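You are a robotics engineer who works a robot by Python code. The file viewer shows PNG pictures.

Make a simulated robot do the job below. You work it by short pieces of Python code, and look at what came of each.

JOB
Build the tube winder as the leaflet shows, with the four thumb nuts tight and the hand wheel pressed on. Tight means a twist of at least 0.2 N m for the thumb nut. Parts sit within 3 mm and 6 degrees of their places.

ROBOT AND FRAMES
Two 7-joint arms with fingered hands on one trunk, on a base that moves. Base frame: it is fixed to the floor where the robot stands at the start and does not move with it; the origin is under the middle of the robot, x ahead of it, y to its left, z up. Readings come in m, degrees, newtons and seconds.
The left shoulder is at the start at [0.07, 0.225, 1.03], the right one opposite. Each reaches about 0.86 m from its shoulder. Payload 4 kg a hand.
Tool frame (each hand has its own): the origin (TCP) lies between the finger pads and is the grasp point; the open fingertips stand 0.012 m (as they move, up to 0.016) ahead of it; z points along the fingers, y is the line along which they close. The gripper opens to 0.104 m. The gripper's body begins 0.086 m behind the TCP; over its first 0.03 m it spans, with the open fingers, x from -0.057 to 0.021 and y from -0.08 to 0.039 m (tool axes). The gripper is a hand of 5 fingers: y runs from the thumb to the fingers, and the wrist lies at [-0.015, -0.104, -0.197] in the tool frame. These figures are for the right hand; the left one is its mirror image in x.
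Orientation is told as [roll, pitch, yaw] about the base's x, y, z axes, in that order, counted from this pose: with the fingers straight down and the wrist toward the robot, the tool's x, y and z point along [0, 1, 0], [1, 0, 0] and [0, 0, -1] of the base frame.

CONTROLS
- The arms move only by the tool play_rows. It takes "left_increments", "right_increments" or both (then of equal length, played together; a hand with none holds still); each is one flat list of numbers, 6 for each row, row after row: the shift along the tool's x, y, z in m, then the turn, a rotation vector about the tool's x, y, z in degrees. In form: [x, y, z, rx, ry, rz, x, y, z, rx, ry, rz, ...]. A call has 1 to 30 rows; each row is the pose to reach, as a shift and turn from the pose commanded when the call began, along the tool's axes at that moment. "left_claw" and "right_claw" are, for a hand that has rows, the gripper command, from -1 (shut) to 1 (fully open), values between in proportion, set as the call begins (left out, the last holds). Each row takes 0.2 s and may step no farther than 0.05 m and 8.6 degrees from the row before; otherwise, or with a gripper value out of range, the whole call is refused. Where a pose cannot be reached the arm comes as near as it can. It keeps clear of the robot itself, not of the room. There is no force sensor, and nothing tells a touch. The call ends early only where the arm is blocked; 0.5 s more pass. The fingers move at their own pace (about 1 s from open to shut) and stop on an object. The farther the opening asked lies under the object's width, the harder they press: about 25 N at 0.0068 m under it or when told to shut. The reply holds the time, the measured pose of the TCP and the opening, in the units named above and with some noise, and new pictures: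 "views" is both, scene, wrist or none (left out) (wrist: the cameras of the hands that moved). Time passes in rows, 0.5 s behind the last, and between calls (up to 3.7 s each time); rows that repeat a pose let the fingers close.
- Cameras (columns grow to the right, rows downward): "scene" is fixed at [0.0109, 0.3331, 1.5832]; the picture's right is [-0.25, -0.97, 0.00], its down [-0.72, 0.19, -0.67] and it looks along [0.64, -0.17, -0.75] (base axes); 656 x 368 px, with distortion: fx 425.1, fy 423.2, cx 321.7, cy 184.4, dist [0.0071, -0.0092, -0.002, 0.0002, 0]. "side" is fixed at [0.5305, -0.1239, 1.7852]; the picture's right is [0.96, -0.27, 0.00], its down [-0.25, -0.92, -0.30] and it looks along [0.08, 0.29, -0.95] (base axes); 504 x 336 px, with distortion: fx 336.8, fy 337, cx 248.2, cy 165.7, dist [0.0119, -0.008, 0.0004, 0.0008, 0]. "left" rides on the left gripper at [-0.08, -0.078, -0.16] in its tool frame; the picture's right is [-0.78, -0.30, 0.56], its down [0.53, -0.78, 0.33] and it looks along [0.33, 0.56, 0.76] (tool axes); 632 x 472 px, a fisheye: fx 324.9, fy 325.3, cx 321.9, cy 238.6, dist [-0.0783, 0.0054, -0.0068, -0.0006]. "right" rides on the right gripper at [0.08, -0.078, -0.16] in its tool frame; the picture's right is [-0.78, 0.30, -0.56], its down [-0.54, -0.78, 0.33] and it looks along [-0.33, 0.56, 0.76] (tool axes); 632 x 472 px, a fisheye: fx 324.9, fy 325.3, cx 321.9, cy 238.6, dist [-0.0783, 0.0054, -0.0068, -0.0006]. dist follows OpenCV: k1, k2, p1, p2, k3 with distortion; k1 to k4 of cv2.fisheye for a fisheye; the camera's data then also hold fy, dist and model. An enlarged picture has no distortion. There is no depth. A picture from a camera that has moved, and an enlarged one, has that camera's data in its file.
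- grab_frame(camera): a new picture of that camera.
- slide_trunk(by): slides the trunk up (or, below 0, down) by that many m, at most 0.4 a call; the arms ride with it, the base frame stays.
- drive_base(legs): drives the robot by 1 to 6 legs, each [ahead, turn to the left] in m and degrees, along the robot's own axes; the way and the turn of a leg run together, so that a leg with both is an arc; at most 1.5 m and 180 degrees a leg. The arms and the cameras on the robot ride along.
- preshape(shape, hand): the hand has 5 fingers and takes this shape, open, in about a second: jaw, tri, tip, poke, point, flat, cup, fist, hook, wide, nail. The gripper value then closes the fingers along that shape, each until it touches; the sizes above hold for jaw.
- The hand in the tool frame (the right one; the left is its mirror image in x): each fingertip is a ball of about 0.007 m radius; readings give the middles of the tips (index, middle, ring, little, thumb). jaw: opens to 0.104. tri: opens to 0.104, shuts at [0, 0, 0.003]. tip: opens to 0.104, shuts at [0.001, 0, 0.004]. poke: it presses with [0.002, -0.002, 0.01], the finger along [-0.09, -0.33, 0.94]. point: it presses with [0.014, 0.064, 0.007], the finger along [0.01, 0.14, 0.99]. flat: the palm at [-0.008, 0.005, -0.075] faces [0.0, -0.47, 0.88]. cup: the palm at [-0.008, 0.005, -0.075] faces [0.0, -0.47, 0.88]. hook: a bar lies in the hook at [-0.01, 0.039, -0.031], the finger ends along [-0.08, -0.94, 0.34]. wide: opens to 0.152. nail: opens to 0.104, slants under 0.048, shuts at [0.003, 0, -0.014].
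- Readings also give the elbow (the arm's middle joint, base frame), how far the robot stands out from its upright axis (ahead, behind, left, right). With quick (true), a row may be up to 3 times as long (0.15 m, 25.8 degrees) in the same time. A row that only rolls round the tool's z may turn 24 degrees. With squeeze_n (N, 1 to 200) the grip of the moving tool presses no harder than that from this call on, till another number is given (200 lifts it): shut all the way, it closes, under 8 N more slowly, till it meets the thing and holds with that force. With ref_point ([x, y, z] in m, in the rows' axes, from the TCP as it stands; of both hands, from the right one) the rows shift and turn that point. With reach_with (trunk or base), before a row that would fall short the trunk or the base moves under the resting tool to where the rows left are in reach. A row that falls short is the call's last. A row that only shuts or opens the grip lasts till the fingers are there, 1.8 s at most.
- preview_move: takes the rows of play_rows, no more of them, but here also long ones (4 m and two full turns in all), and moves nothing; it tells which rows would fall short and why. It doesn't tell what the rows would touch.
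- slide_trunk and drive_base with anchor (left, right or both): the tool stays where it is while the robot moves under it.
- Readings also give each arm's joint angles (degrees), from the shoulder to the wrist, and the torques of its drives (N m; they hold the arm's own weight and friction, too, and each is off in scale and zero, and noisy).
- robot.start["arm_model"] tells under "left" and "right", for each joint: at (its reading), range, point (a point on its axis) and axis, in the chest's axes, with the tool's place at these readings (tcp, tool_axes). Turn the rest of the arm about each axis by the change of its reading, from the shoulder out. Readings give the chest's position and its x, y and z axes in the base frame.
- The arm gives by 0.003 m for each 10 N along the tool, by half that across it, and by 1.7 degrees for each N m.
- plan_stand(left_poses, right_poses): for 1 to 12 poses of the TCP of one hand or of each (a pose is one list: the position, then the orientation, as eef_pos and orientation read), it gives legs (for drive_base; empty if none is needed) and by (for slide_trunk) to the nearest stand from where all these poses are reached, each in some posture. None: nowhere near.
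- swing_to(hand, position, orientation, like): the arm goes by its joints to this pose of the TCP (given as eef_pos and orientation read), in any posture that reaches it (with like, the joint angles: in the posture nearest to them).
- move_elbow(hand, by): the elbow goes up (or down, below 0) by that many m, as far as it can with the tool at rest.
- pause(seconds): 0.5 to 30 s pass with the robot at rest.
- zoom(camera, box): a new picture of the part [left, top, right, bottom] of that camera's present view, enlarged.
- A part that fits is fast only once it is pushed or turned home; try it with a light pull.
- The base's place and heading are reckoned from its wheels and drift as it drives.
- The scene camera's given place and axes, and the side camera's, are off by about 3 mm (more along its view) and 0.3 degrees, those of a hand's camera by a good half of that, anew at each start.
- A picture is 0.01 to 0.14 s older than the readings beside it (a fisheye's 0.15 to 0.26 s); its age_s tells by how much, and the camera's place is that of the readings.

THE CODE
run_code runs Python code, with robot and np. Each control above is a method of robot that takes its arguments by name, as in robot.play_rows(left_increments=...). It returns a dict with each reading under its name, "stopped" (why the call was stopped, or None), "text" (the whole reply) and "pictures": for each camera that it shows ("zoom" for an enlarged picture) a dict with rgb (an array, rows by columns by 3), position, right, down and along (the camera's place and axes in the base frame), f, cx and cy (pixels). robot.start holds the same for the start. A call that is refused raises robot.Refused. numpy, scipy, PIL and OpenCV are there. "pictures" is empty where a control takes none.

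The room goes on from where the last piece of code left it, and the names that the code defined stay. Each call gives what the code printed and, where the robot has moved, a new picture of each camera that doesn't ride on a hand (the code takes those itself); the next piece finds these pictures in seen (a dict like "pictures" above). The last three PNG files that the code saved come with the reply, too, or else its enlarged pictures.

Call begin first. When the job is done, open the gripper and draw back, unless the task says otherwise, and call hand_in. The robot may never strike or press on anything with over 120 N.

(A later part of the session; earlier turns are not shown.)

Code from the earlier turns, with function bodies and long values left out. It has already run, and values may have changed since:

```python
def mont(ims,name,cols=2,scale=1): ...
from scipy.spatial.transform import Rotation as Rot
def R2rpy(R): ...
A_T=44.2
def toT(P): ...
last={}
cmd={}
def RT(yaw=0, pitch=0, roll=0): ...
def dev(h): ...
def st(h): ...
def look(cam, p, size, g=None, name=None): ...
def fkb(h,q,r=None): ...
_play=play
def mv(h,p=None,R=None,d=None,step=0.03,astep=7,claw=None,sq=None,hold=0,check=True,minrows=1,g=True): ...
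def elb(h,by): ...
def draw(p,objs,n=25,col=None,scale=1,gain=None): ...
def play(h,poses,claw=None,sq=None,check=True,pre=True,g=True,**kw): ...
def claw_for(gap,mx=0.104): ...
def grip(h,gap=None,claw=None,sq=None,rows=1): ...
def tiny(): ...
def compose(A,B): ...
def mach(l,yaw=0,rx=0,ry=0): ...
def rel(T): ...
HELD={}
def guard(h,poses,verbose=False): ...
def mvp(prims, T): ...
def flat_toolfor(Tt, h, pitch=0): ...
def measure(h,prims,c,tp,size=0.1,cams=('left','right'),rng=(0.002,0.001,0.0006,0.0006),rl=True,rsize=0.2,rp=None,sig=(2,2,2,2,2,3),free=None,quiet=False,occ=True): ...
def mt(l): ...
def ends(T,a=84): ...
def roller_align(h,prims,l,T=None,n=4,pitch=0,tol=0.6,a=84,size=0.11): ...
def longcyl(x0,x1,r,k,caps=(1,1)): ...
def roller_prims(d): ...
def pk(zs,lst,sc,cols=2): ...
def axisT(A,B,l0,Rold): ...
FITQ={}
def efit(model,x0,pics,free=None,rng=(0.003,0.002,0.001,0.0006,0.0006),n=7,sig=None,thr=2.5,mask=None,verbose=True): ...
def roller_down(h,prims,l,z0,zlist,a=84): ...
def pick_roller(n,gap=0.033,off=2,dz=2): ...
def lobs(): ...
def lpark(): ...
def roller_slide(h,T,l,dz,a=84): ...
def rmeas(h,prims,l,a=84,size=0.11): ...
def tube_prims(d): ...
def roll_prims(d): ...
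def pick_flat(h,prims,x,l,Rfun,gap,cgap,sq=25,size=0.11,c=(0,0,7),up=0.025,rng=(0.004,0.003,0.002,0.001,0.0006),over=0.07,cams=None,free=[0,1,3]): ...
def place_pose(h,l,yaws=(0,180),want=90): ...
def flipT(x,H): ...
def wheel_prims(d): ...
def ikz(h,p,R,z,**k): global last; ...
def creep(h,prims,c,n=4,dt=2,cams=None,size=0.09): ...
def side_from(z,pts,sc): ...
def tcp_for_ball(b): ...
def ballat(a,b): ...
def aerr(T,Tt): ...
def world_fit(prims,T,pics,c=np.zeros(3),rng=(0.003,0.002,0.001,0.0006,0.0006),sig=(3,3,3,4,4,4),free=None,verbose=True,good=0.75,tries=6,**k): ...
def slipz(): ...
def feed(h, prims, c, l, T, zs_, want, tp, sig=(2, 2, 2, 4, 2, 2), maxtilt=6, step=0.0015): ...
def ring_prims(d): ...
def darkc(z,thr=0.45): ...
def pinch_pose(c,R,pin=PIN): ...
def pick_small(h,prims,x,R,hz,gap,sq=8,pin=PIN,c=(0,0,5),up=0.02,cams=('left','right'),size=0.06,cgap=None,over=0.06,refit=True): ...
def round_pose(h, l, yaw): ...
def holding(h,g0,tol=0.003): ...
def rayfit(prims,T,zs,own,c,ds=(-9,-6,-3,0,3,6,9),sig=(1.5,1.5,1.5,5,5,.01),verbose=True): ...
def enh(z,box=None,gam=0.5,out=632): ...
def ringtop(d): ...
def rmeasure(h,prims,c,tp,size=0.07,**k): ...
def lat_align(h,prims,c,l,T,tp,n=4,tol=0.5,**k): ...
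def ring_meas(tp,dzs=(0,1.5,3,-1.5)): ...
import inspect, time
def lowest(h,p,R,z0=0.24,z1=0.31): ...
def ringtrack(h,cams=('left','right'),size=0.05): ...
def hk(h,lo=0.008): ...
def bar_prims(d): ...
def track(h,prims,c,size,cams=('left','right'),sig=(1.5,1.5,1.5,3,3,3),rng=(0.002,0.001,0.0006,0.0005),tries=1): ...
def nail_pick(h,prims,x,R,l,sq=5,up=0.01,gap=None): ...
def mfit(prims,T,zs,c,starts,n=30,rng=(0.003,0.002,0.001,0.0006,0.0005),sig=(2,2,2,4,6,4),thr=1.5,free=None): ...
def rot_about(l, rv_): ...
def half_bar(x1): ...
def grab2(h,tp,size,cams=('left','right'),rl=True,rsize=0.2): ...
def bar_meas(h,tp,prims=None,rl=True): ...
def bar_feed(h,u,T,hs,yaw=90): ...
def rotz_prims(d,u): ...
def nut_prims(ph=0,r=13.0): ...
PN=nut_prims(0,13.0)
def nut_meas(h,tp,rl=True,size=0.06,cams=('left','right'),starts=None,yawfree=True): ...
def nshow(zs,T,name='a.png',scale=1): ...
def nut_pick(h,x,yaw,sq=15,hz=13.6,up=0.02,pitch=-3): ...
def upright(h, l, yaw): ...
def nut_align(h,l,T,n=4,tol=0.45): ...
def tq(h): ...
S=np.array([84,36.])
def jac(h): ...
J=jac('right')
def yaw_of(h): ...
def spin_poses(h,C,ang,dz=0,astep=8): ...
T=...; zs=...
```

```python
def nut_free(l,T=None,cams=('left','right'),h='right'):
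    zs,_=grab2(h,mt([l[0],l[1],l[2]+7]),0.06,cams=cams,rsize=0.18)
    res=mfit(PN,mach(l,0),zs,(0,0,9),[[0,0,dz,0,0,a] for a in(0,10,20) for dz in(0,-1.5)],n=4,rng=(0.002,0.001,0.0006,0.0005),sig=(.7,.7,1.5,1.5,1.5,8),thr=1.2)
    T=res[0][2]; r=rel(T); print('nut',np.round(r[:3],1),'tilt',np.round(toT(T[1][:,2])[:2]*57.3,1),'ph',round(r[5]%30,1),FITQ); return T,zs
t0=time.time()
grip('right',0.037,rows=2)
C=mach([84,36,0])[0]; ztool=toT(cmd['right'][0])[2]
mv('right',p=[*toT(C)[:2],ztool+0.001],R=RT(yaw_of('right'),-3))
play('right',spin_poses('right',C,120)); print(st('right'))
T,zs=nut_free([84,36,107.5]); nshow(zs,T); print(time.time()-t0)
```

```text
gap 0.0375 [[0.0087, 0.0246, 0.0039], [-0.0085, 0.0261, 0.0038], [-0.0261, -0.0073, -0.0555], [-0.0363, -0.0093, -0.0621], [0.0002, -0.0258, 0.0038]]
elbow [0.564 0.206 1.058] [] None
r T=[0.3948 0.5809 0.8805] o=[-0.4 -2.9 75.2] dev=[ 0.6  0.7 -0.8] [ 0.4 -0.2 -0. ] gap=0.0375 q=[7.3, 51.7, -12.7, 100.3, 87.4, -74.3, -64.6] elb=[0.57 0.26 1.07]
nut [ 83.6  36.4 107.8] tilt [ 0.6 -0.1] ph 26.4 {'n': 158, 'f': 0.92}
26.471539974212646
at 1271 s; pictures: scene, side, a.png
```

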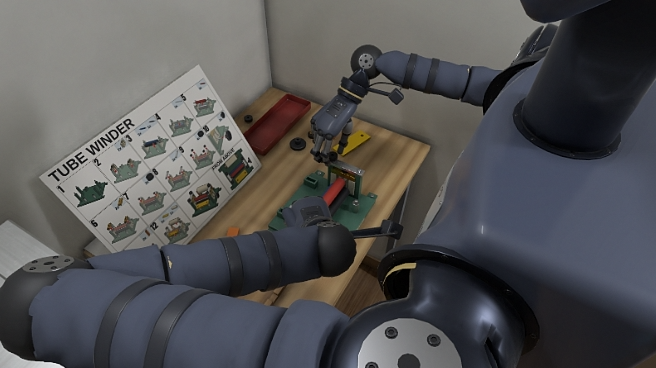

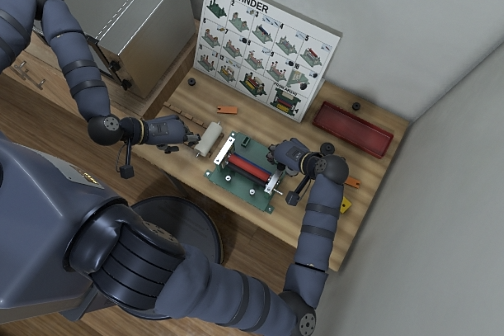

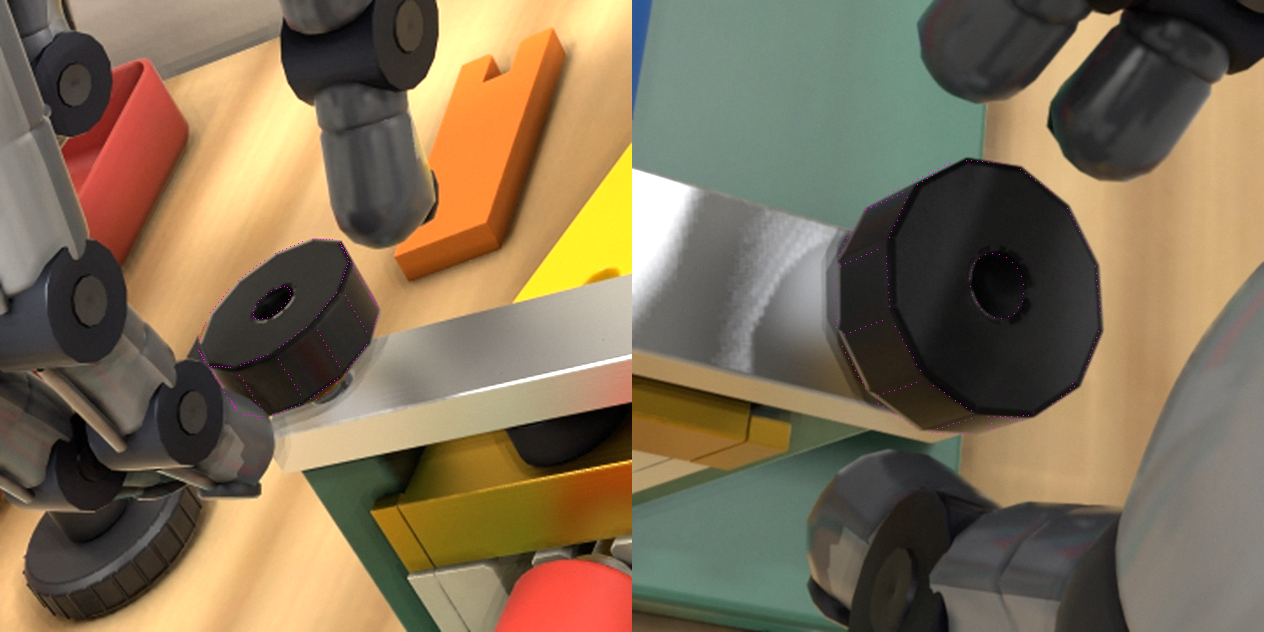

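```python
def stroke(h,su,sv,zn,y0=65,ang=120,sq=12,press=0.001,zt=14.0):
    C=mach([su,sv,0])[0]; z=mt([0,0,zn+zt])[2]
    d=y0-yaw_of(h)
    if abs(d)>1:
        ps=spin_poses(h,C,d); ps=[(P+[0,0,(z-P[2])*min(1,(i+1)/3)],R) for i,(P,R) in enumerate(ps)]
        play(h,ps,g=False,pre=False) if (h=='right' and d>0) else _play(h,ps,pre=False)
    _play(h,[(np.r_[C[:2],z],RT(y0,-3))],pre=False)
    _play(h,[cmd[h]]*2,claw=-1,sq=sq,pre=False); g=last[h+'_finger_gap']
    ps=[(cmd[h][0]-[0,0,press],cmd[h][1])]; cmd0=cmd[h]; cmd[h]=ps[0]; ps+=spin_poses(h,C,-ang,-0.001*ang/360); cmd[h]=cmd0
    _play(h,ps,pre=False); t=tq(h); dv=dev(h); tips=last[h+'_fingertips']; g1=last[h+'_finger_gap']
    _play(h,[cmd[h]],claw=claw_for(0.037),pre=False)
    print('stroke gap',g,g1,'dev',np.round(dv[0],1),np.round(dv[1][2],1),'tq',t[4:],'tipx',tips[0][0],tips[1][0],tips[4][0])
def back(h,su,sv,y0=65):
    C=mach([su,sv,0])[0]; play(h,spin_poses(h,C,y0-yaw_of(h)),g=False,pre=False)
t0=time.time(); elb('right',-0.03); zn=107.8
for j in range(2):
    for i in range(3): stroke('right',84,36,zn)
    back('right',84,36); T,zs=nut_free([84,36,zn-0.5]); zn=rel(T)[2]; print(np.round(toT(last['right_elbow']),2),time.time()-t0)
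nshow(zs,T)
```

```text
elbow [0.541 0.26  1.031] [] None
stroke gap 0.018 0.0181 dev [-0.3  1.   0.7] -0.3 tq [-0.89 -0.46 -0.02] tipx 0.0094 -0.0092 0.0
elbow [0.574 0.199 1.062] [] None
elbow [0.565 0.217 1.056] [] None
stroke gap 0.0156 0.0164 dev [-0.5  0.   1.1] -0.2 tq [-0.02  0.2   0.1 ] tipx 0.0094 -0.0085 -0.0007
elbow [0.561 0.197 1.055] [] None
elbow [0.563 0.229 1.052] [] None
stroke gap 0.0181 0.0179 dev [0.1 0.8 1.5] -0.5 tq [-0.24 -0.51 -0.02] tipx 0.0089 -0.0097 0.0007
elbow [0.574 0.198 1.066] [] None
elbow [0.559 0.198 1.052] [] None
nut [ 83.6  36.1 106.7] tilt [1.1 0.5] ph 26.7 {'n': 182, 'f': 0.94}
[0.57 0.24 1.06] 55.860297441482544
stroke gap 0.0162 0.0153 dev [-0.8 -0.4  1.2] -0.5 tq [-0.17 -0.21  0.06] tipx 0.0087 -0.009 0.0011
elbow [0.565 0.197 1.059] [] None
elbow [0.563 0.214 1.05 ] [] None
stroke gap 0.0165 0.0171 dev [ 0.4 -0.   0.3] -0.1 tq [-0.27 -0.27  0.02] tipx 0.0085 -0.0095 -0.0004
elbow [0.567 0.195 1.058] [] None
elbow [0.563 0.227 1.052] [] None
stroke gap 0.019 0.0184 dev [-1.3 -0.1  0.2] -0.1 tq [-0.52 -0.06 -0.01] tipx 0.0088 -0.0094 -0.0009
elbow [0.567 0.194 1.063] [] None
elbow [0.565 0.227 1.05 ] [] None
nut [ 83.4  36.3 106.1] tilt [1.3 0.2] ph 4.3 {'n': 140, 'f': 0.87}
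[0.56 0.24 1.05] 115.56732273101807
at 1362 s; pictures: scene, side, a.png
```

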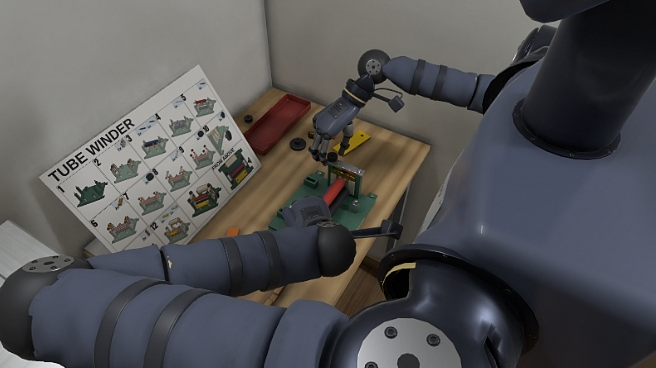

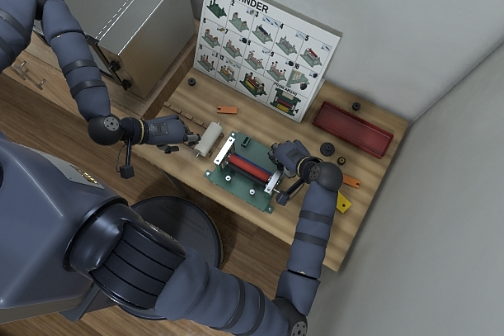

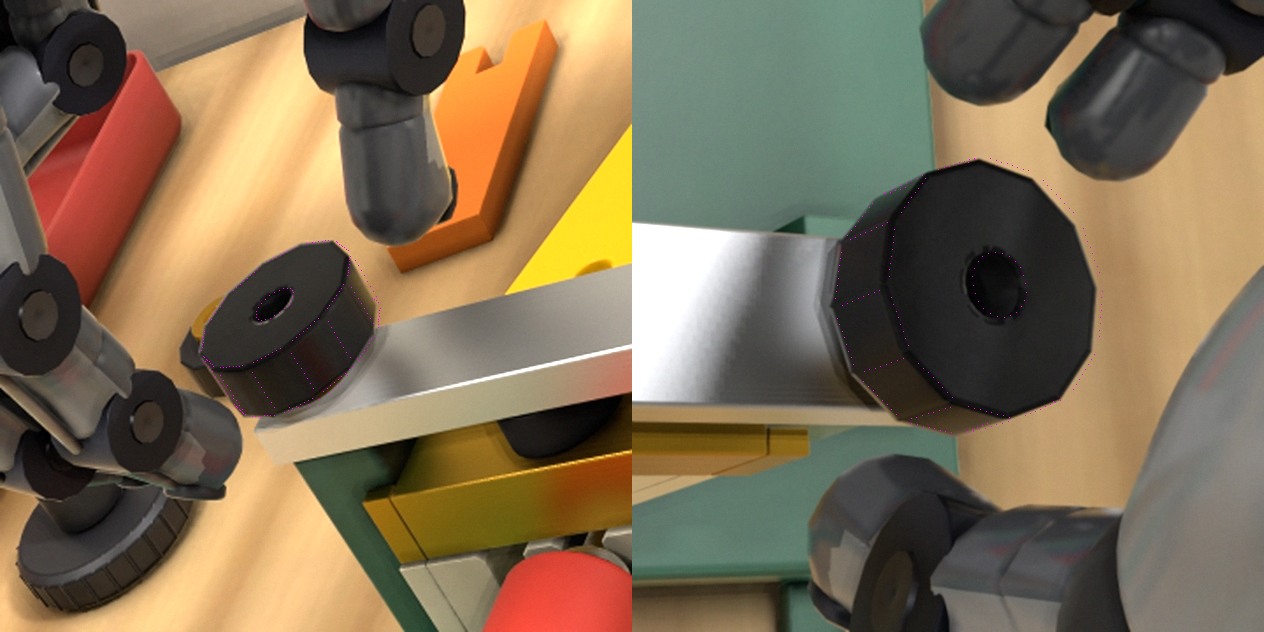

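```python
def nut_free(l,T=None,cams=('left','right'),h='right'):
    zs,_=grab2(h,mt([l[0],l[1],l[2]+7]),0.06,cams=cams,rsize=0.18); out=[]
    for z in zs:
        res=mfit(PN,mach(l,0),[z],(0,0,9),[[0,0,dz,0,0,a] for a in(0,10,20) for dz in(0.7,-1.2)],n=5,rng=(0.002,0.001,0.0006,0.0005),sig=(.25,.25,2,.3,.3,8),thr=1.2)
        T=res[0][2]; r=rel(T); print('nut',z['cam'],np.round(r[:3],1),'ph',round(r[5]%30,1),FITQ); out.append((T,z))
    mont([draw(z,[(PN,T)],n=8,gain=2) for T,z in out],'a.png'); return np.mean([rel(T)[2] for T,z in out]),zs
zn,zs=nut_free([84,36,105.8])
for i in range(3): stroke('right',84,36,105.3)
back('right',84,36); zn,zs=nut_free([84,36,104.8])
```

```text
nut left [ 83.6  36.4 106.3] ph 21.0 {'n': 82, 'f': 0.8}
nut right [ 83.8  36.  105.7] ph 29.3 {'n': 120, 'f': 0.96}
stroke gap 0.0199 0.0193 dev [-0.4 -0.1  1.2] -0.4 tq [-0.34  0.52  0.04] tipx 0.0089 -0.0091 0.0001
elbow [0.574 0.197 1.067] [] None
elbow [0.567 0.214 1.058] [] None
stroke gap 0.0185 0.0191 dev [0.3 0.7 1.6] -0.6 tq [-1.04 -0.57 -0.12] tipx 0.0085 -0.0082 0.0001
elbow [0.566 0.199 1.059] [] None
elbow [0.56  0.216 1.049] [] None
stroke gap 0.0166 0.0179 dev [-0.9  1.   1.3] -0.5 tq [-0.91 -0.54 -0.07] tipx 0.0092 -0.0087 0.0012
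elbow [0.568 0.196 1.06 ] [] None
elbow [0.561 0.216 1.051] [] None
nut left [ 83.9  36.1 104.6] ph 8.7 {'n': 102, 'f': 0.89}
nut right [ 83.9  36.  105. ] ph 12.3 {'n': 117, 'f': 0.91}
at 1408 s; pictures: scene, side, a.png
```

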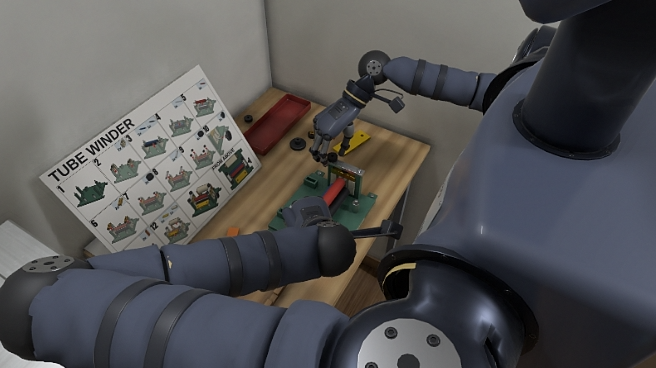

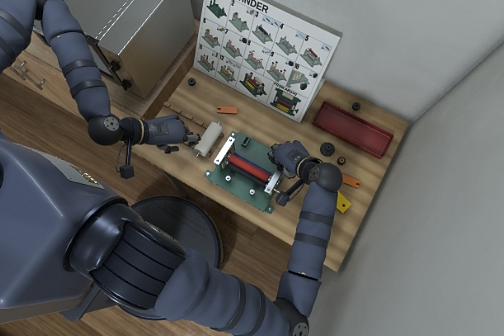

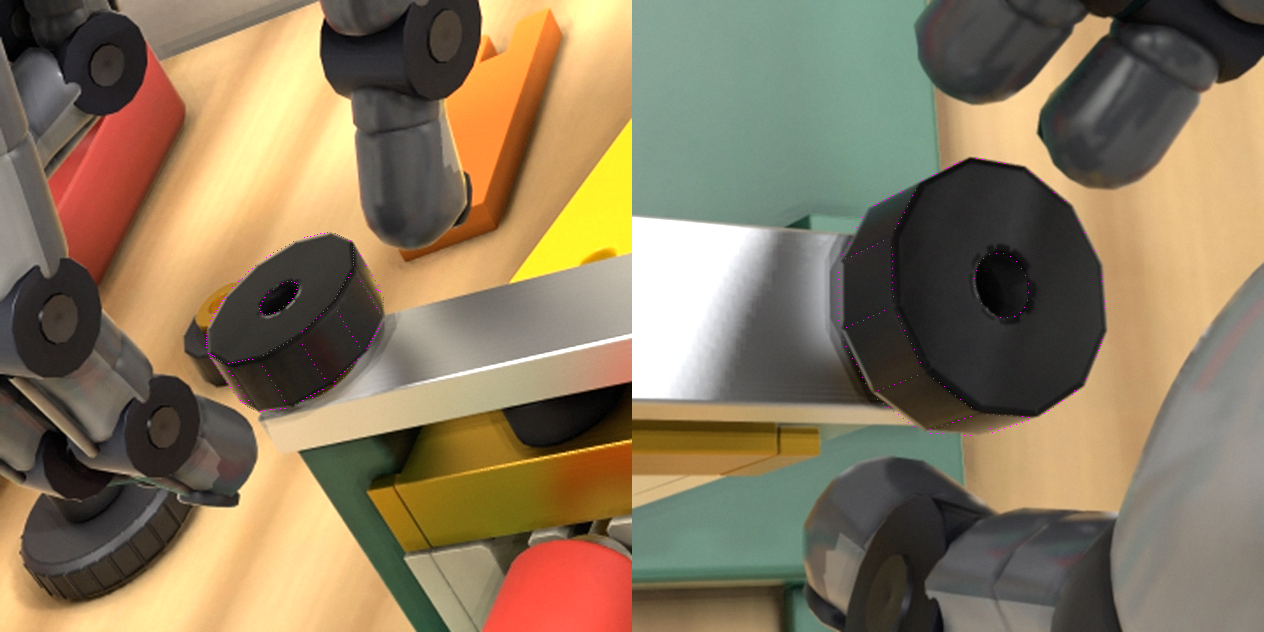

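```python
def phase(h,l,ph0,cam=None):
    z=look(cam or h,mt([l[0],l[1],l[2]+9]),0.05)
    res=mfit(PN,mach(l,ph0),[z],(0,0,9),[[0,0,0,0,0,a] for a in(0,10,-10)],n=5,rng=(0.002,0.001,0.0006,0.0005),sig=(1,1,.3,.3,.3,8),thr=1.2)
    p=rel(res[0][2])[5]; return ph0+(p-ph0+15)%30-15,z,res[0][2]
def tight_stroke(h,su,sv,zn=104.5,y0=60,ang=110,sq=25,step=10,zt=14.0,maxslip=35,stop=True):
    C=mach([su,sv,0])[0]; z=mt([0,0,zn+zt])[2]; l=[su,sv,zn]
    if abs(y0-yaw_of(h))>1: back(h,su,sv,y0)
    _play(h,[(np.r_[C[:2],z],RT(y0,-3))],pre=False); _play(h,[cmd[h]]*3,claw=-1,sq=sq,pre=False)
    ph,z,T=phase(h,l,0); ph0=ph; ims=[draw(z,[(PN,T)],n=8,gain=2)]; rate=1; log=[]
    print('start ph',round(ph,1),FITQ,last[h+'_finger_gap'],tq(h))
    for k in range(1,int(ang/step)+1):
        _play(h,spin_poses(h,C,-step,astep=5),pre=False); p,z,T=phase(h,l,ph-step*0.5); rate=(ph-p)/step; ph=p
        tips=last[h+'_fingertips']; slip=k*step-(ph0-ph)
        print(k*step,'nut',round(ph0-ph,1),'lag',round(slip,1),FITQ['n'],'gap',last[h+'_finger_gap'],'tipx',tips[0][0],tips[1][0],tips[4][0],'rz',round(dev(h)[1][2],1),tq(h))
        ims.append(draw(z,[(PN,T)],n=8,gain=2))
        if slip>maxslip: break
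    _play(h,[cmd[h]],claw=claw_for(0.037),pre=False); print('open',tq(h))
    mont(ims,'a.png',cols=4,scale=0.5); return slip
tight_stroke('right',84,36)
```

```text
start ph 11.3 {'n': 87, 'f': 0.9} 0.0148 [ 6.53 10.12  5.01  4.3   0.73 -0.02  0.06]
10 nut 12.4 lag -2.4 92 gap 0.015 tipx 0.0086 -0.0088 0.0001 rz -0.1 [5.57 9.07 4.97 5.19 0.78 0.4  0.14]
20 nut 22.5 lag -2.5 80 gap 0.0146 tipx 0.0086 -0.0089 0.0001 rz 0.0 [5.89 9.23 5.61 5.35 0.49 0.85 0.11]
30 nut 34.6 lag -4.6 94 gap 0.0146 tipx 0.0086 -0.0089 0.0001 rz -0.3 [4.97 8.7  4.82 5.93 0.58 0.54 0.14]
40 nut 41.6 lag -1.6 90 gap 0.0146 tipx 0.0095 -0.0104 -0.0015 rz -0.1 [4.8  7.81 4.2  6.55 0.28 0.94 0.17]
50 nut 51.0 lag -1.0 87 gap 0.0145 tipx 0.0095 -0.0104 -0.0017 rz -0.4 [5.21 6.85 3.47 6.8  0.39 0.76 0.16]
60 nut 61.5 lag -1.5 90 gap 0.0146 tipx 0.0098 -0.0104 -0.0015 rz 0.0 [5.31 5.77 2.78 7.26 0.21 0.84 0.16]
70 nut 73.6 lag -3.6 82 gap 0.0146 tipx 0.009 -0.0104 -0.0015 rz -0.3 [4.76 4.45 1.28 7.57 0.53 0.53 0.16]
80 nut 83.4 lag -3.4 94 gap 0.0146 tipx 0.009 -0.0104 -0.0015 rz -0.1 [ 4.65  3.97  1.71  7.47 -0.02  0.9   0.14]
90 nut 97.4 lag -7.4 92 gap 0.0153 tipx 0.0059 -0.0114 -0.0001 rz -0.4 [ 6.2   3.04  1.17  7.8  -0.34  0.81  0.14]
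100 nut 101.8 lag -1.8 94 gap 0.014 tipx 0.0084 -0.0097 -0.002 rz -0.3 [ 5.72  2.32  0.66  7.04 -0.25  0.34  0.08]
110 nut 113.8 lag -3.8 95 gap 0.0151 tipx 0.0058 -0.0097 -0.002 rz -0.3 [ 6.45  1.38  0.25  6.66 -0.42  0.26  0.09]
open [ 5.87  2.06  0.86  6.24 -0.68  0.26  0.03]
at 1422 s; pictures: scene, side, a.png
```

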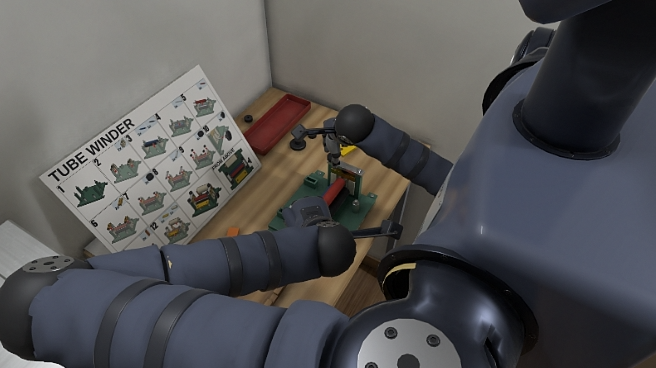

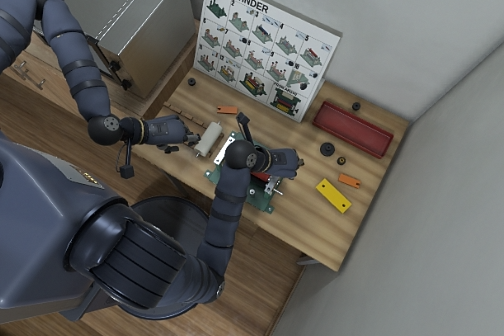

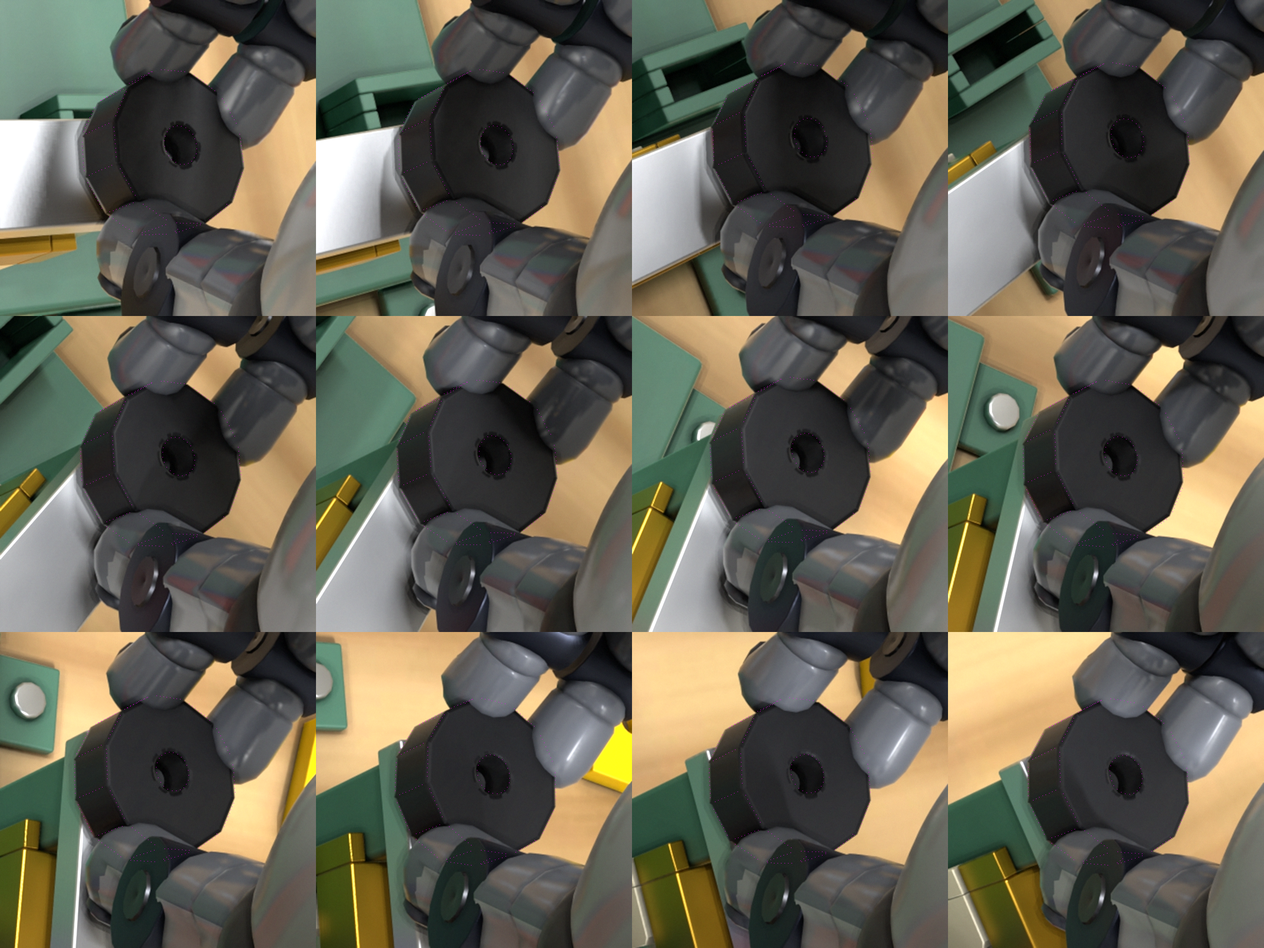

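```python
for i in range(2):
    s=tight_stroke('right',84,36)
    if s>12: break
```

```text
elbow [0.57  0.196 1.06 ] [] None
start ph -12.7 {'n': 91, 'f': 0.91} 0.0167 [ 7.11 11.09  5.81  4.24  0.54  0.49  0.03]
10 nut 3.3 lag 6.7 90 gap 0.0166 tipx 0.009 -0.0088 -0.0008 rz -0.0 [ 6.45 11.27  6.59  3.38 -0.13  0.8  -0.01]
20 nut 18.0 lag 2.0 78 gap 0.0146 tipx 0.0079 -0.0088 0.0002 rz -0.2 [ 6.39 10.79  5.58  4.05  0.    0.64 -0.04]
30 nut 29.4 lag 0.6 81 gap 0.0155 tipx 0.0092 -0.0088 0.0001 rz -0.2 [ 4.27 10.15  5.27  4.16 -0.17  0.49 -0.02]
40 nut 40.2 lag -0.2 81 gap 0.0155 tipx 0.0057 -0.0108 0.0015 rz -0.1 [ 4.47  9.37  4.46  3.48 -0.44  0.23 -0.07]
50 nut 50.6 lag -0.6 82 gap 0.0151 tipx 0.006 -0.0108 0.0002 rz -0.2 [ 4.44  8.72  4.16  3.87 -0.57  0.36 -0.05]
60 nut 60.4 lag -0.4 80 gap 0.015 tipx 0.006 -0.0096 -0.0023 rz -0.1 [ 3.01  7.75  4.43  4.23 -0.92 -0.13 -0.08]
70 nut 69.3 lag 0.7 82 gap 0.015 tipx 0.006 -0.0096 -0.0023 rz -0.2 [ 2.85  7.14  4.05  4.52 -1.08 -0.2  -0.08]
80 nut 73.3 lag 6.7 78 gap 0.0145 tipx 0.0072 -0.0104 -0.0023 rz -0.1 [ 2.27  6.26  3.53  4.86 -1.14 -0.56 -0.12]
90 nut 73.4 lag 16.6 76 gap 0.0138 tipx 0.0094 -0.0102 -0.0041 rz -0.4 [ 3.47  5.2   3.49  5.18 -1.51 -0.33 -0.1 ]
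100 nut 86.6 lag 13.4 81 gap 0.0128 tipx 0.0147 -0.0094 -0.0015 rz -0.1 [ 6.28  3.19  1.9   5.89 -0.85  0.77  0.06]
110 nut 91.2 lag 18.8 74 gap 0.0142 tipx 0.0081 -0.0089 0.0021 rz -0.2 [ 4.62  2.71  1.1   5.81 -0.26  0.21  0.04]
open [ 6.07  2.58  1.26  6.01 -0.61  0.35  0.04]
at 1441 s; pictures: scene, side, a.png
```

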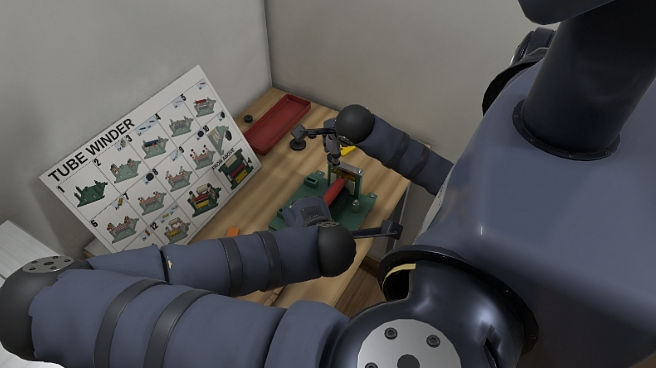

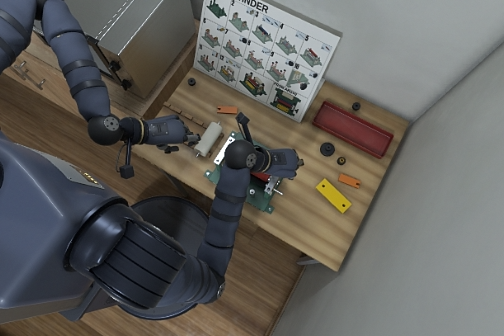

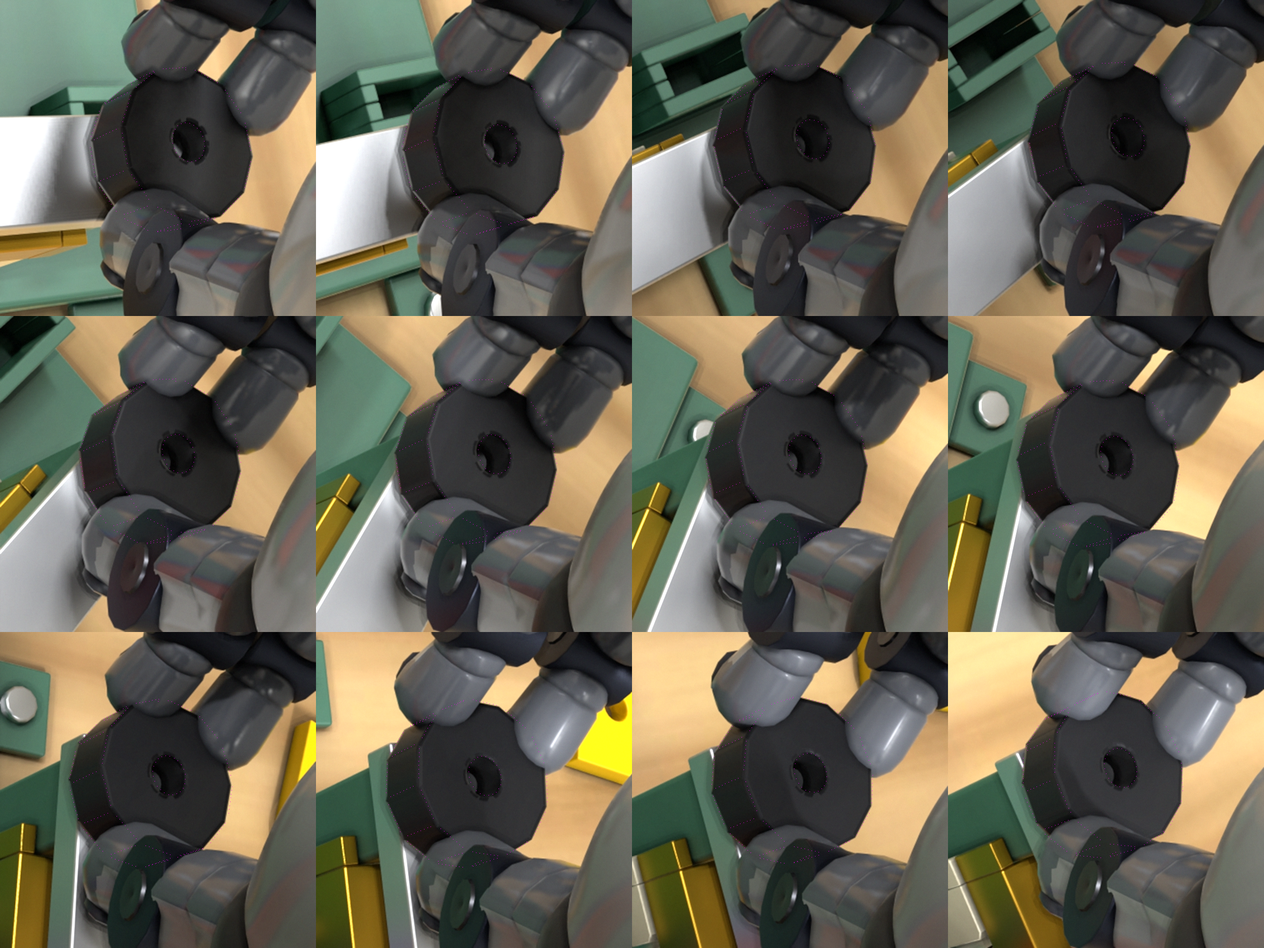

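```python
BASE={'left':[],'right':[]}
def sample(h,prevq=None):
    q=np.array(last[h+'_joint angles'],float); return dict(q=q,t=tq(h),s=np.zeros(7) if prevq is None else np.tanh((q-prevq)/0.4),ch={k:last[k] for k in('chest position','chest axes')})
def baseline(h,su,sv,y1,step=10):
    C=mach([su,sv,0])[0]; d=y1-yaw_of(h); n=int(round(abs(d)/step))
    for k in range(n):
        pq=np.array(last[h+'_joint angles'],float); ps=spin_poses(h,C,d/n,astep=5)
        (play(h,ps,g=False,pre=False) if h=='right' and d>0 else _play(h,ps,pre=False)); BASE[h].append(sample(h,pq))
baseline('right',84,36,60); baseline('right',84,36,-50); baseline('right',84,36,60)
for b in BASE['right']: print(np.round(b['q']),b['t'],np.round(b['s']))
tiny()
```

```text
elbow [0.566 0.2   1.059] [] None
elbow [0.559 0.223 1.049] [] None
elbow [0.56  0.198 1.051] [] None
[ -6.  16.  -7. 125. -15. -90.  48.] [ 5.62  2.96  1.67  6.22 -0.59  0.31  0.05] [-1.  1.  1.  1.  1.  1. -1.]
[ -8.  21.  -6. 126.  -7. -85.  43.] [ 4.35  4.55  2.48  6.22 -0.41  0.53  0.05] [-1.  1.  1.  1.  1.  1. -1.]
[-10.  26.  -5. 127.   2. -79.  37.] [ 4.78  5.71  2.41  5.69 -0.38  0.42  0.02] [-1.  1.  1.  1.  1.  1. -1.]
[-12.  31.  -4. 127.  11. -74.  30.] [ 4.2   6.38  3.31  5.87 -0.29  0.46  0.03] [-1.  1.  1. -0.  1.  1. -1.]
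[-12.  37.  -3. 125.  21. -68.  23.] [ 3.98  7.73  4.07  5.74 -0.17  0.67  0.02] [-1.  1.  1. -1.  1.  1. -1.]
[-13.  43.  -3. 123.  32. -62.  14.] [ 4.07  8.5   4.57  5.11 -0.05  0.73  0.  ] [-0.  1.  0. -1.  1.  1. -1.]
[-12.  48.  -4. 121.  43. -56.   4.] [5.07 9.32 5.   4.75 0.07 0.73 0.01] [ 1.  1. -1. -1.  1.  1. -1.]
[-10.  53.  -6. 118.  54. -53.  -7.] [ 5.35 10.19  5.51  4.33  0.21  0.74  0.01] [ 1.  1. -1. -1.  1.  1. -1.]
[ -8.  52.  -5. 114.  65. -56. -24.] [ 5.97 10.28  5.41  4.26  0.38  0.57  0.01] [ 1. -1.  1. -1.  1. -1. -1.]
[ -4.  54.  -8. 110.  75. -58. -37.] [ 6.63 10.07  5.33  4.17  0.5   0.41 -0.01] [ 1.  1. -1. -1.  1. -1. -1.]
[ -1.  49.  -5. 106.  79. -69. -50.] [ 7.16 10.53  5.04  4.12  0.67  0.27  0.  ] [ 1. -1.  1. -1.  1. -1. -1.]
[ -5.  48.  -2. 110.  72. -64. -39.] [5.78 9.5  5.2  4.76 0.39 0.56 0.07] [-1. -1.  1.  1. -1.  1.  1.]
[ -9.  46.  -0. 114.  63. -62. -27.] [5.29 9.07 5.16 4.96 0.29 0.65 0.05] [-1. -1.  1.  1. -1.  1.  1.]
[-11.  43.   2. 118.  53. -61. -15.] [4.61 9.36 4.83 5.3  0.31 0.61 0.01] [-1. -1.  1.  1. -1.  1.  1.]
[-12.  39.   2. 121.  42. -63.  -4.] [4.6  7.52 4.21 5.56 0.03 0.57 0.07] [-1. -1.  1.  1. -1. -1.  1.]
[-13.  33.   3. 123.  31. -67.   5.] [ 3.84  6.6   3.5   5.93 -0.12  0.6   0.08] [-0. -1.  1.  1. -1. -1.  1.]
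[-12.  28.   3. 126.  20. -71.  13.] [ 4.3   6.63  2.84  5.66 -0.15  0.63  0.  ] [ 0. -1. -1.  1. -1. -1.  1.]
[-12.  22.   2. 127.  10. -75.  21.] [ 4.47  4.85  2.51  6.26 -0.29  0.54  0.06] [ 1. -1. -1.  1. -1. -1.  1.]
[-10.  17.   0. 127.  -0. -80.  27.] [ 4.83  4.5   1.75  5.99 -0.27  0.58 -0.02] [ 1. -1. -1.  1. -1. -1.  1.]
[ -9.  12.  -1. 126. -10. -84.  33.] [ 4.96  3.53  1.17  6.24 -0.38  0.52 -0.01] [ 1. -1. -1. -1. -1. -1.  1.]
[ -7.  12.  -5. 125. -17. -89.  44.] [ 5.4   2.7   1.34  5.86 -0.59  0.36  0.07] [ 1.  1. -1. -1. -1. -1.  1.]
[ -4.  12.  -8. 123. -23. -96.  53.] [ 6.15  2.93  1.27  5.74 -0.53  0.41  0.  ] [ 1. -1. -1. -1. -1. -1.  1.]
[ -6.  16.  -7. 125. -16. -90.  47.] [ 4.87  3.63  1.83  6.26 -0.48  0.49  0.  ] [-1.  1.  1.  1.  1.  1. -1.]
[ -8.  20.  -6. 127.  -7. -85.  42.] [ 4.95  4.23  2.16  5.8  -0.47  0.52  0.09] [-1.  1.  1.  1.  1.  1. -1.]
[-10.  25.  -4. 127.   2. -79.  36.] [ 4.06  4.76  2.82  5.92 -0.42  0.59  0.09] [-1.  1.  1.  0.  1.  1. -1.]
[-11.  30.  -3. 126.  11. -74.  29.] [ 3.89  5.74  3.45  5.94 -0.31  0.63  0.07] [-1.  1.  1. -1.  1.  1. -1.]
[-12.  36.  -2. 125.  21. -68.  22.] [ 4.14  7.61  3.96  5.41 -0.16  0.69  0.  ] [-1.  1.  1. -1.  1.  1. -1.]
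[-13.  42.  -2. 123.  32. -62.  14.] [ 4.74  8.1   4.49  4.97 -0.05  0.69  0.  ] [-1.  1.  0. -1.  1.  1. -1.]
[-12.  47.  -3. 121.  42. -57.   4.] [5.6  9.01 4.56 4.58 0.03 0.58 0.08] [ 1.  1. -1. -1.  1.  1. -1.]
[-10.  52.  -6. 118.  54. -53.  -7.] [4.92 9.31 5.11 4.74 0.02 0.59 0.08] [ 1.  1. -1. -1.  1.  1. -1.]
[ -8.  50.  -4. 114.  64. -57. -24.] [ 5.76 10.19  5.27  4.33  0.38  0.56  0.01] [ 1. -1.  1. -1.  1. -1. -1.]
[ -5.  53.  -6. 110.  74. -59. -37.] [ 6.39 10.74  5.54  4.15  0.5   0.47  0.04] [ 1.  1. -1. -1.  1. -1. -1.]
[  0.  53. -10. 106.  81. -64. -49.] [ 7.31 10.01  5.29  3.94  0.63  0.28  0.03] [ 1.  1. -1. -1.  1. -1. -1.]
at 1475 s; pictures: scene, side, a.png
```

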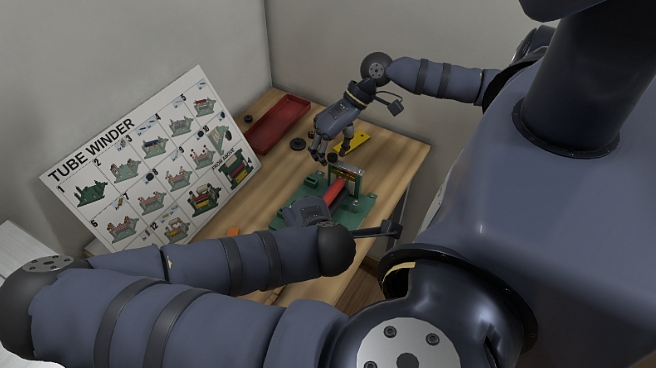

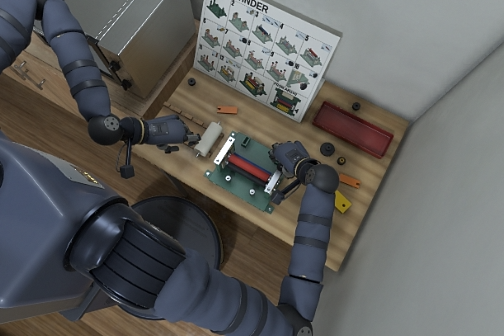

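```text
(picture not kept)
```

```python
TSIG=np.array([0.4,0.4,0.25,0.25,0.07,0.07,0.033])
def gfeat(h,q,ch):
    p,Rq,pts,axs=fkb(h,q,ch); cols=[]
    def col(x,k): c=np.cross(axs,x-pts)[:,2].copy(); c[k:]=0; return c
    cols+=[col(pts[3],3),col(pts[5],5),col(p,7)]
    cols+=[col(p+Rq[:,i]*0.1,7)-col(p,7) for i in range(3)]
    cols+=[0.2*(col(pts[3]+axs[3]*0.1,3)-col(pts[3],3)),0.2*(col(pts[5]+axs[5]*0.1,5)-col(pts[5],5)),0.2*(col(pts[5]+axs[6]*0.1,6)-col(pts[5],6))]
    return np.c_[np.array(cols).T,np.diag(TSIG)*0.2]
GM={}
def gfit(h):
    A=np.vstack([gfeat(h,b['q'],b['ch'])/TSIG[:,None] for b in BASE[h]]); y=np.concatenate([b['t']/TSIG for b in BASE[h]])
    GM[h]=np.linalg.solve(A.T@A+np.eye(A.shape[1])/15**2,A.T@y); r=(y-A@GM[h]).reshape(-1,7)*TSIG; print('rms',np.round(r.std(0),3))
def wrench(h,c=(0,0,0.003),mt_=0.08,ts=None):
    q=np.array(last[h+'_joint angles'],float); r=(tq(h) if ts is None else ts)-gfeat(h,q,last)@GM[h]
    p,Rq,pts,axs=fkb(h,q); p=p+Rq@np.array(c); J=np.vstack([np.cross(axs,p-pts).T,axs.T]); A=J.T/TSIG[:,None]
    Pm=np.diag(1/np.array([30,30,30,mt_,mt_,3])**2); Cv=np.linalg.inv(A.T@A+Pm); w=Cv@A.T@(r/TSIG)
    return np.r_[toT(w[:3]),toT(w[3:])],np.sqrt(np.diag(Cv))
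gfit('right'); print(np.round(wrench('right'),2))
def tight_stroke(h,su,sv,zn=104.5,y0=60,ang=110,sq=25,step=10,zt=14.0,maxslip=35,show_=True):
    C=mach([su,sv,0])[0]; z=mt([0,0,zn+zt])[2]; l=[su,sv,zn]
    if abs(y0-yaw_of(h))>1: back(h,su,sv,y0)
    _play(h,[(np.r_[C[:2],z],RT(y0,-3))],pre=False); _play(h,[cmd[h]]*3,claw=-1,sq=sq,pre=False)
    ph,z,T=phase(h,l,0); ph0=ph; ims=[draw(z,[(PN,T)],n=8,gain=2)]; log=[]
    print('start ph',round(ph,1),FITQ,last[h+'_finger_gap'],np.round(wrench(h)[0],2))
    for k in range(1,int(ang/step)+1):
        _play(h,spin_poses(h,C,-step,astep=5),pre=False); p,z,T=phase(h,l,ph-step*0.5); ph=p
        tips=np.array(last[h+'_fingertips'])*1000; slip=k*step-(ph0-ph); w=wrench(h)[0]; log.append((k*step,ph0-ph,-w[5]))
        print(k*step,'nut',round(ph0-ph,1),'lag',round(slip,1),FITQ['n'],'gap',last[h+'_finger_gap'],'tipx',np.round(tips[[0,1,4],0],1),'F',np.round(w[:3],1),'twist',round(-w[5],2))
        ims.append(draw(z,[(PN,T)],n=8,gain=2))
        if slip>maxslip: break
    _play(h,[cmd[h]],claw=claw_for(0.037),pre=False); print('open',np.round(wrench(h)[0],2))
    mont(ims,'a.png',cols=4,scale=0.5); return np.array(log)
lg=tight_stroke('right',84,36,ang=80,maxslip=50)
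```

```text
rms [0.355 0.378 0.165 0.204 0.062 0.069 0.034]
[[-0.35  0.07 -0.5  -0.03  0.01  0.03]
 [ 0.42  0.6   0.64  0.08  0.08  0.06]]
start ph -5.2 {'n': 109, 'f': 0.96} 0.0172 [0.28 0.81 1.57 0.02 0.01 0.04]
10 nut 2.4 lag 7.6 86 gap 0.0172 tipx [ 9.5 -9.1 -1. ] F [1.9 3.  2.6] twist 0.13
20 nut 7.2 lag 12.8 82 gap 0.0155 tipx [ 7.7 -9.1 -1. ] F [3.6 3.9 3.9] twist 0.08
30 nut 17.8 lag 12.2 71 gap 0.0154 tipx [ 7.7 -9.1 -0.4] F [5.8 2.2 4.8] twist 0.12
40 nut 25.8 lag 14.2 81 gap 0.0154 tipx [ 7.7 -9.1  0.1] F [6.4 2.2 2.4] twist 0.22
50 nut 35.1 lag 14.9 74 gap 0.0153 tipx [ 7.7 -9.1  0.1] F [7.  0.2 4.1] twist 0.24
60 nut 47.2 lag 12.8 73 gap 0.0153 tipx [ 8.  -8.7 -1.1] F [ 7.5 -1.2  4.3] twist 0.25
70 nut 44.3 lag 25.7 75 gap 0.0154 tipx [  8.3 -12.3  -1.1] F [ 5.4 -0.1  3.8] twist 0.18
80 nut 58.0 lag 22.0 74 gap 0.0154 tipx [  8.3 -12.3  -2.4] F [ 4.4 -2.3  4. ] twist 0.24
open [-0.17 -0.14  0.42 -0.01 -0.02 -0.02]
at 1485 s; pictures: scene, side, a.png
```

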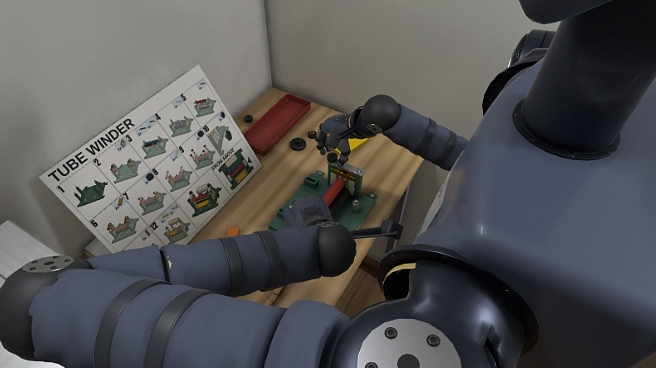

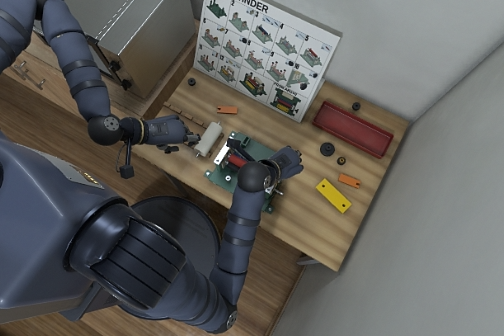

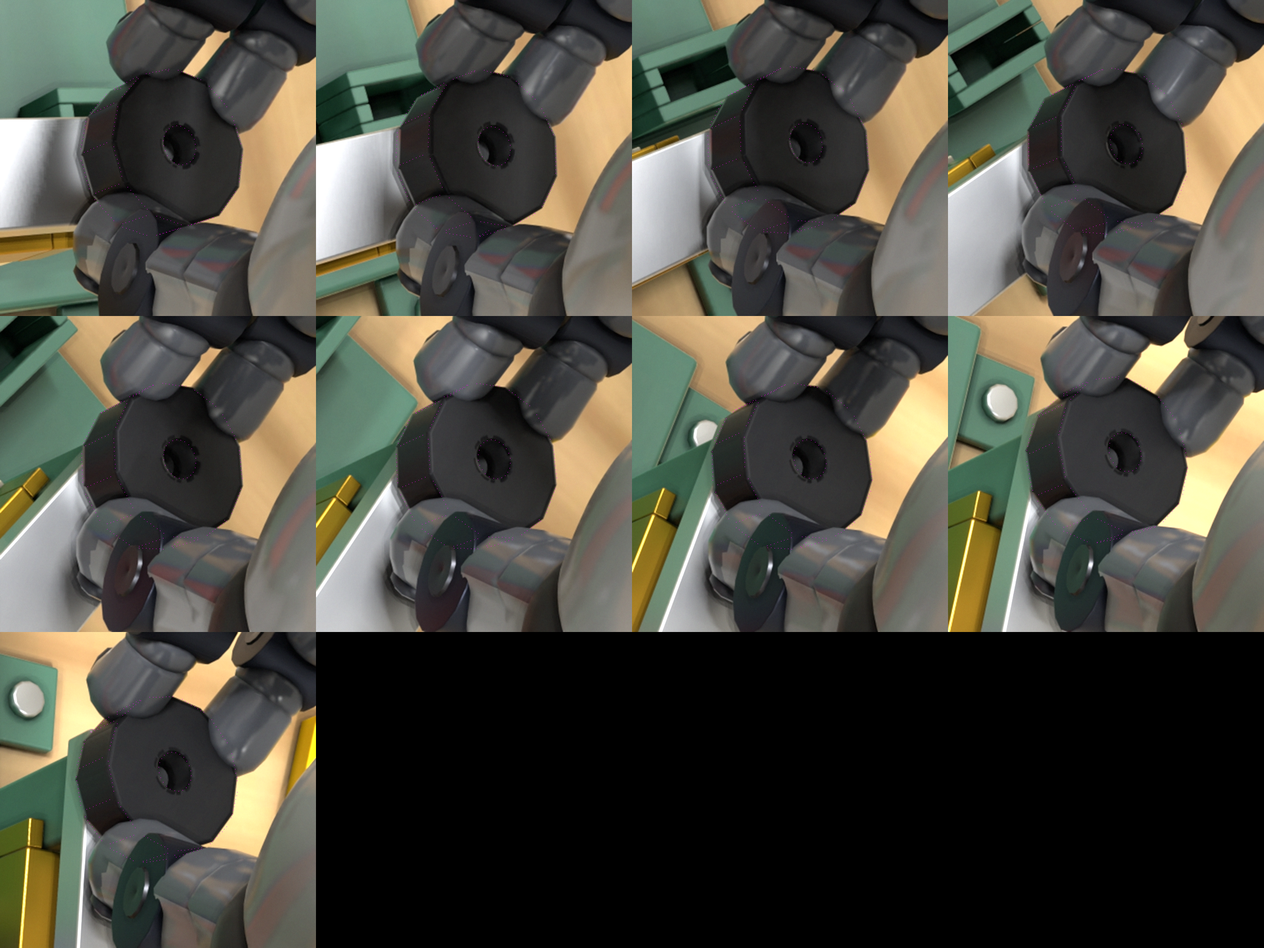

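```python
for i in range(2):
    lg=tight_stroke('right',84,36,y0=45,ang=50,step=10,sq=200,zt=13.3,maxslip=40)
```

```text
start ph 10.2 {'n': 85, 'f': 0.87} 0.018 [ 1.75  0.47  0.01  0.02 -0.02 -0.05]
10 nut 2.5 lag 7.5 79 gap 0.0177 tipx [ 9.9 -9.3 -1.9] F [ 4.1 -0.7  1.1] twist 0.17
20 nut 4.1 lag 15.9 85 gap 0.0161 tipx [10.1 -8.  -2.5] F [3.2 0.9 1.4] twist 0.17
30 nut 0.3 lag 29.7 68 gap 0.016 tipx [ 9.5 -7.6 -3.9] F [3.3 0.8 1.9] twist 0.26
40 nut -2.4 lag 42.4 77 gap 0.0159 tipx [ 9.5 -7.6 -2.1] F [ 1.2 -0.1  0.6] twist 0.33
open [-0.19 -0.02 -0.05  0.02 -0.03 -0.02]
start ph -9.4 {'n': 92, 'f': 0.91} 0.0163 [-0.47  0.17  0.28 -0.02 -0.    0.  ]
10 nut 0.8 lag 9.2 80 gap 0.0162 tipx [ 9.5 -7.5 -3. ] F [-0.3  0.6 -0.2] twist 0.03
20 nut 5.8 lag 14.2 79 gap 0.0145 tipx [  9.5 -10.7  -4.8] F [ 3.7  1.9 -0.1] twist 0.35
30 nut 23.0 lag 7.0 80 gap 0.0145 tipx [  7.6 -10.7   3.1] F [ 5.7  3.4 -0.7] twist 0.34
40 nut 39.9 lag 0.1 82 gap 0.0154 tipx [  9.9 -10.1   1.2] F [6.5 0.4 1.1] twist 0.37
50 nut 57.5 lag -7.5 68 gap 0.0153 tipx [ 10.2 -12.6  -0.2] F [7.7 1.1 1.1] twist 0.33
open [-0.03 -0.19  0.24 -0.   -0.    0.  ]
at 1507 s; pictures: scene, side, a.png
```

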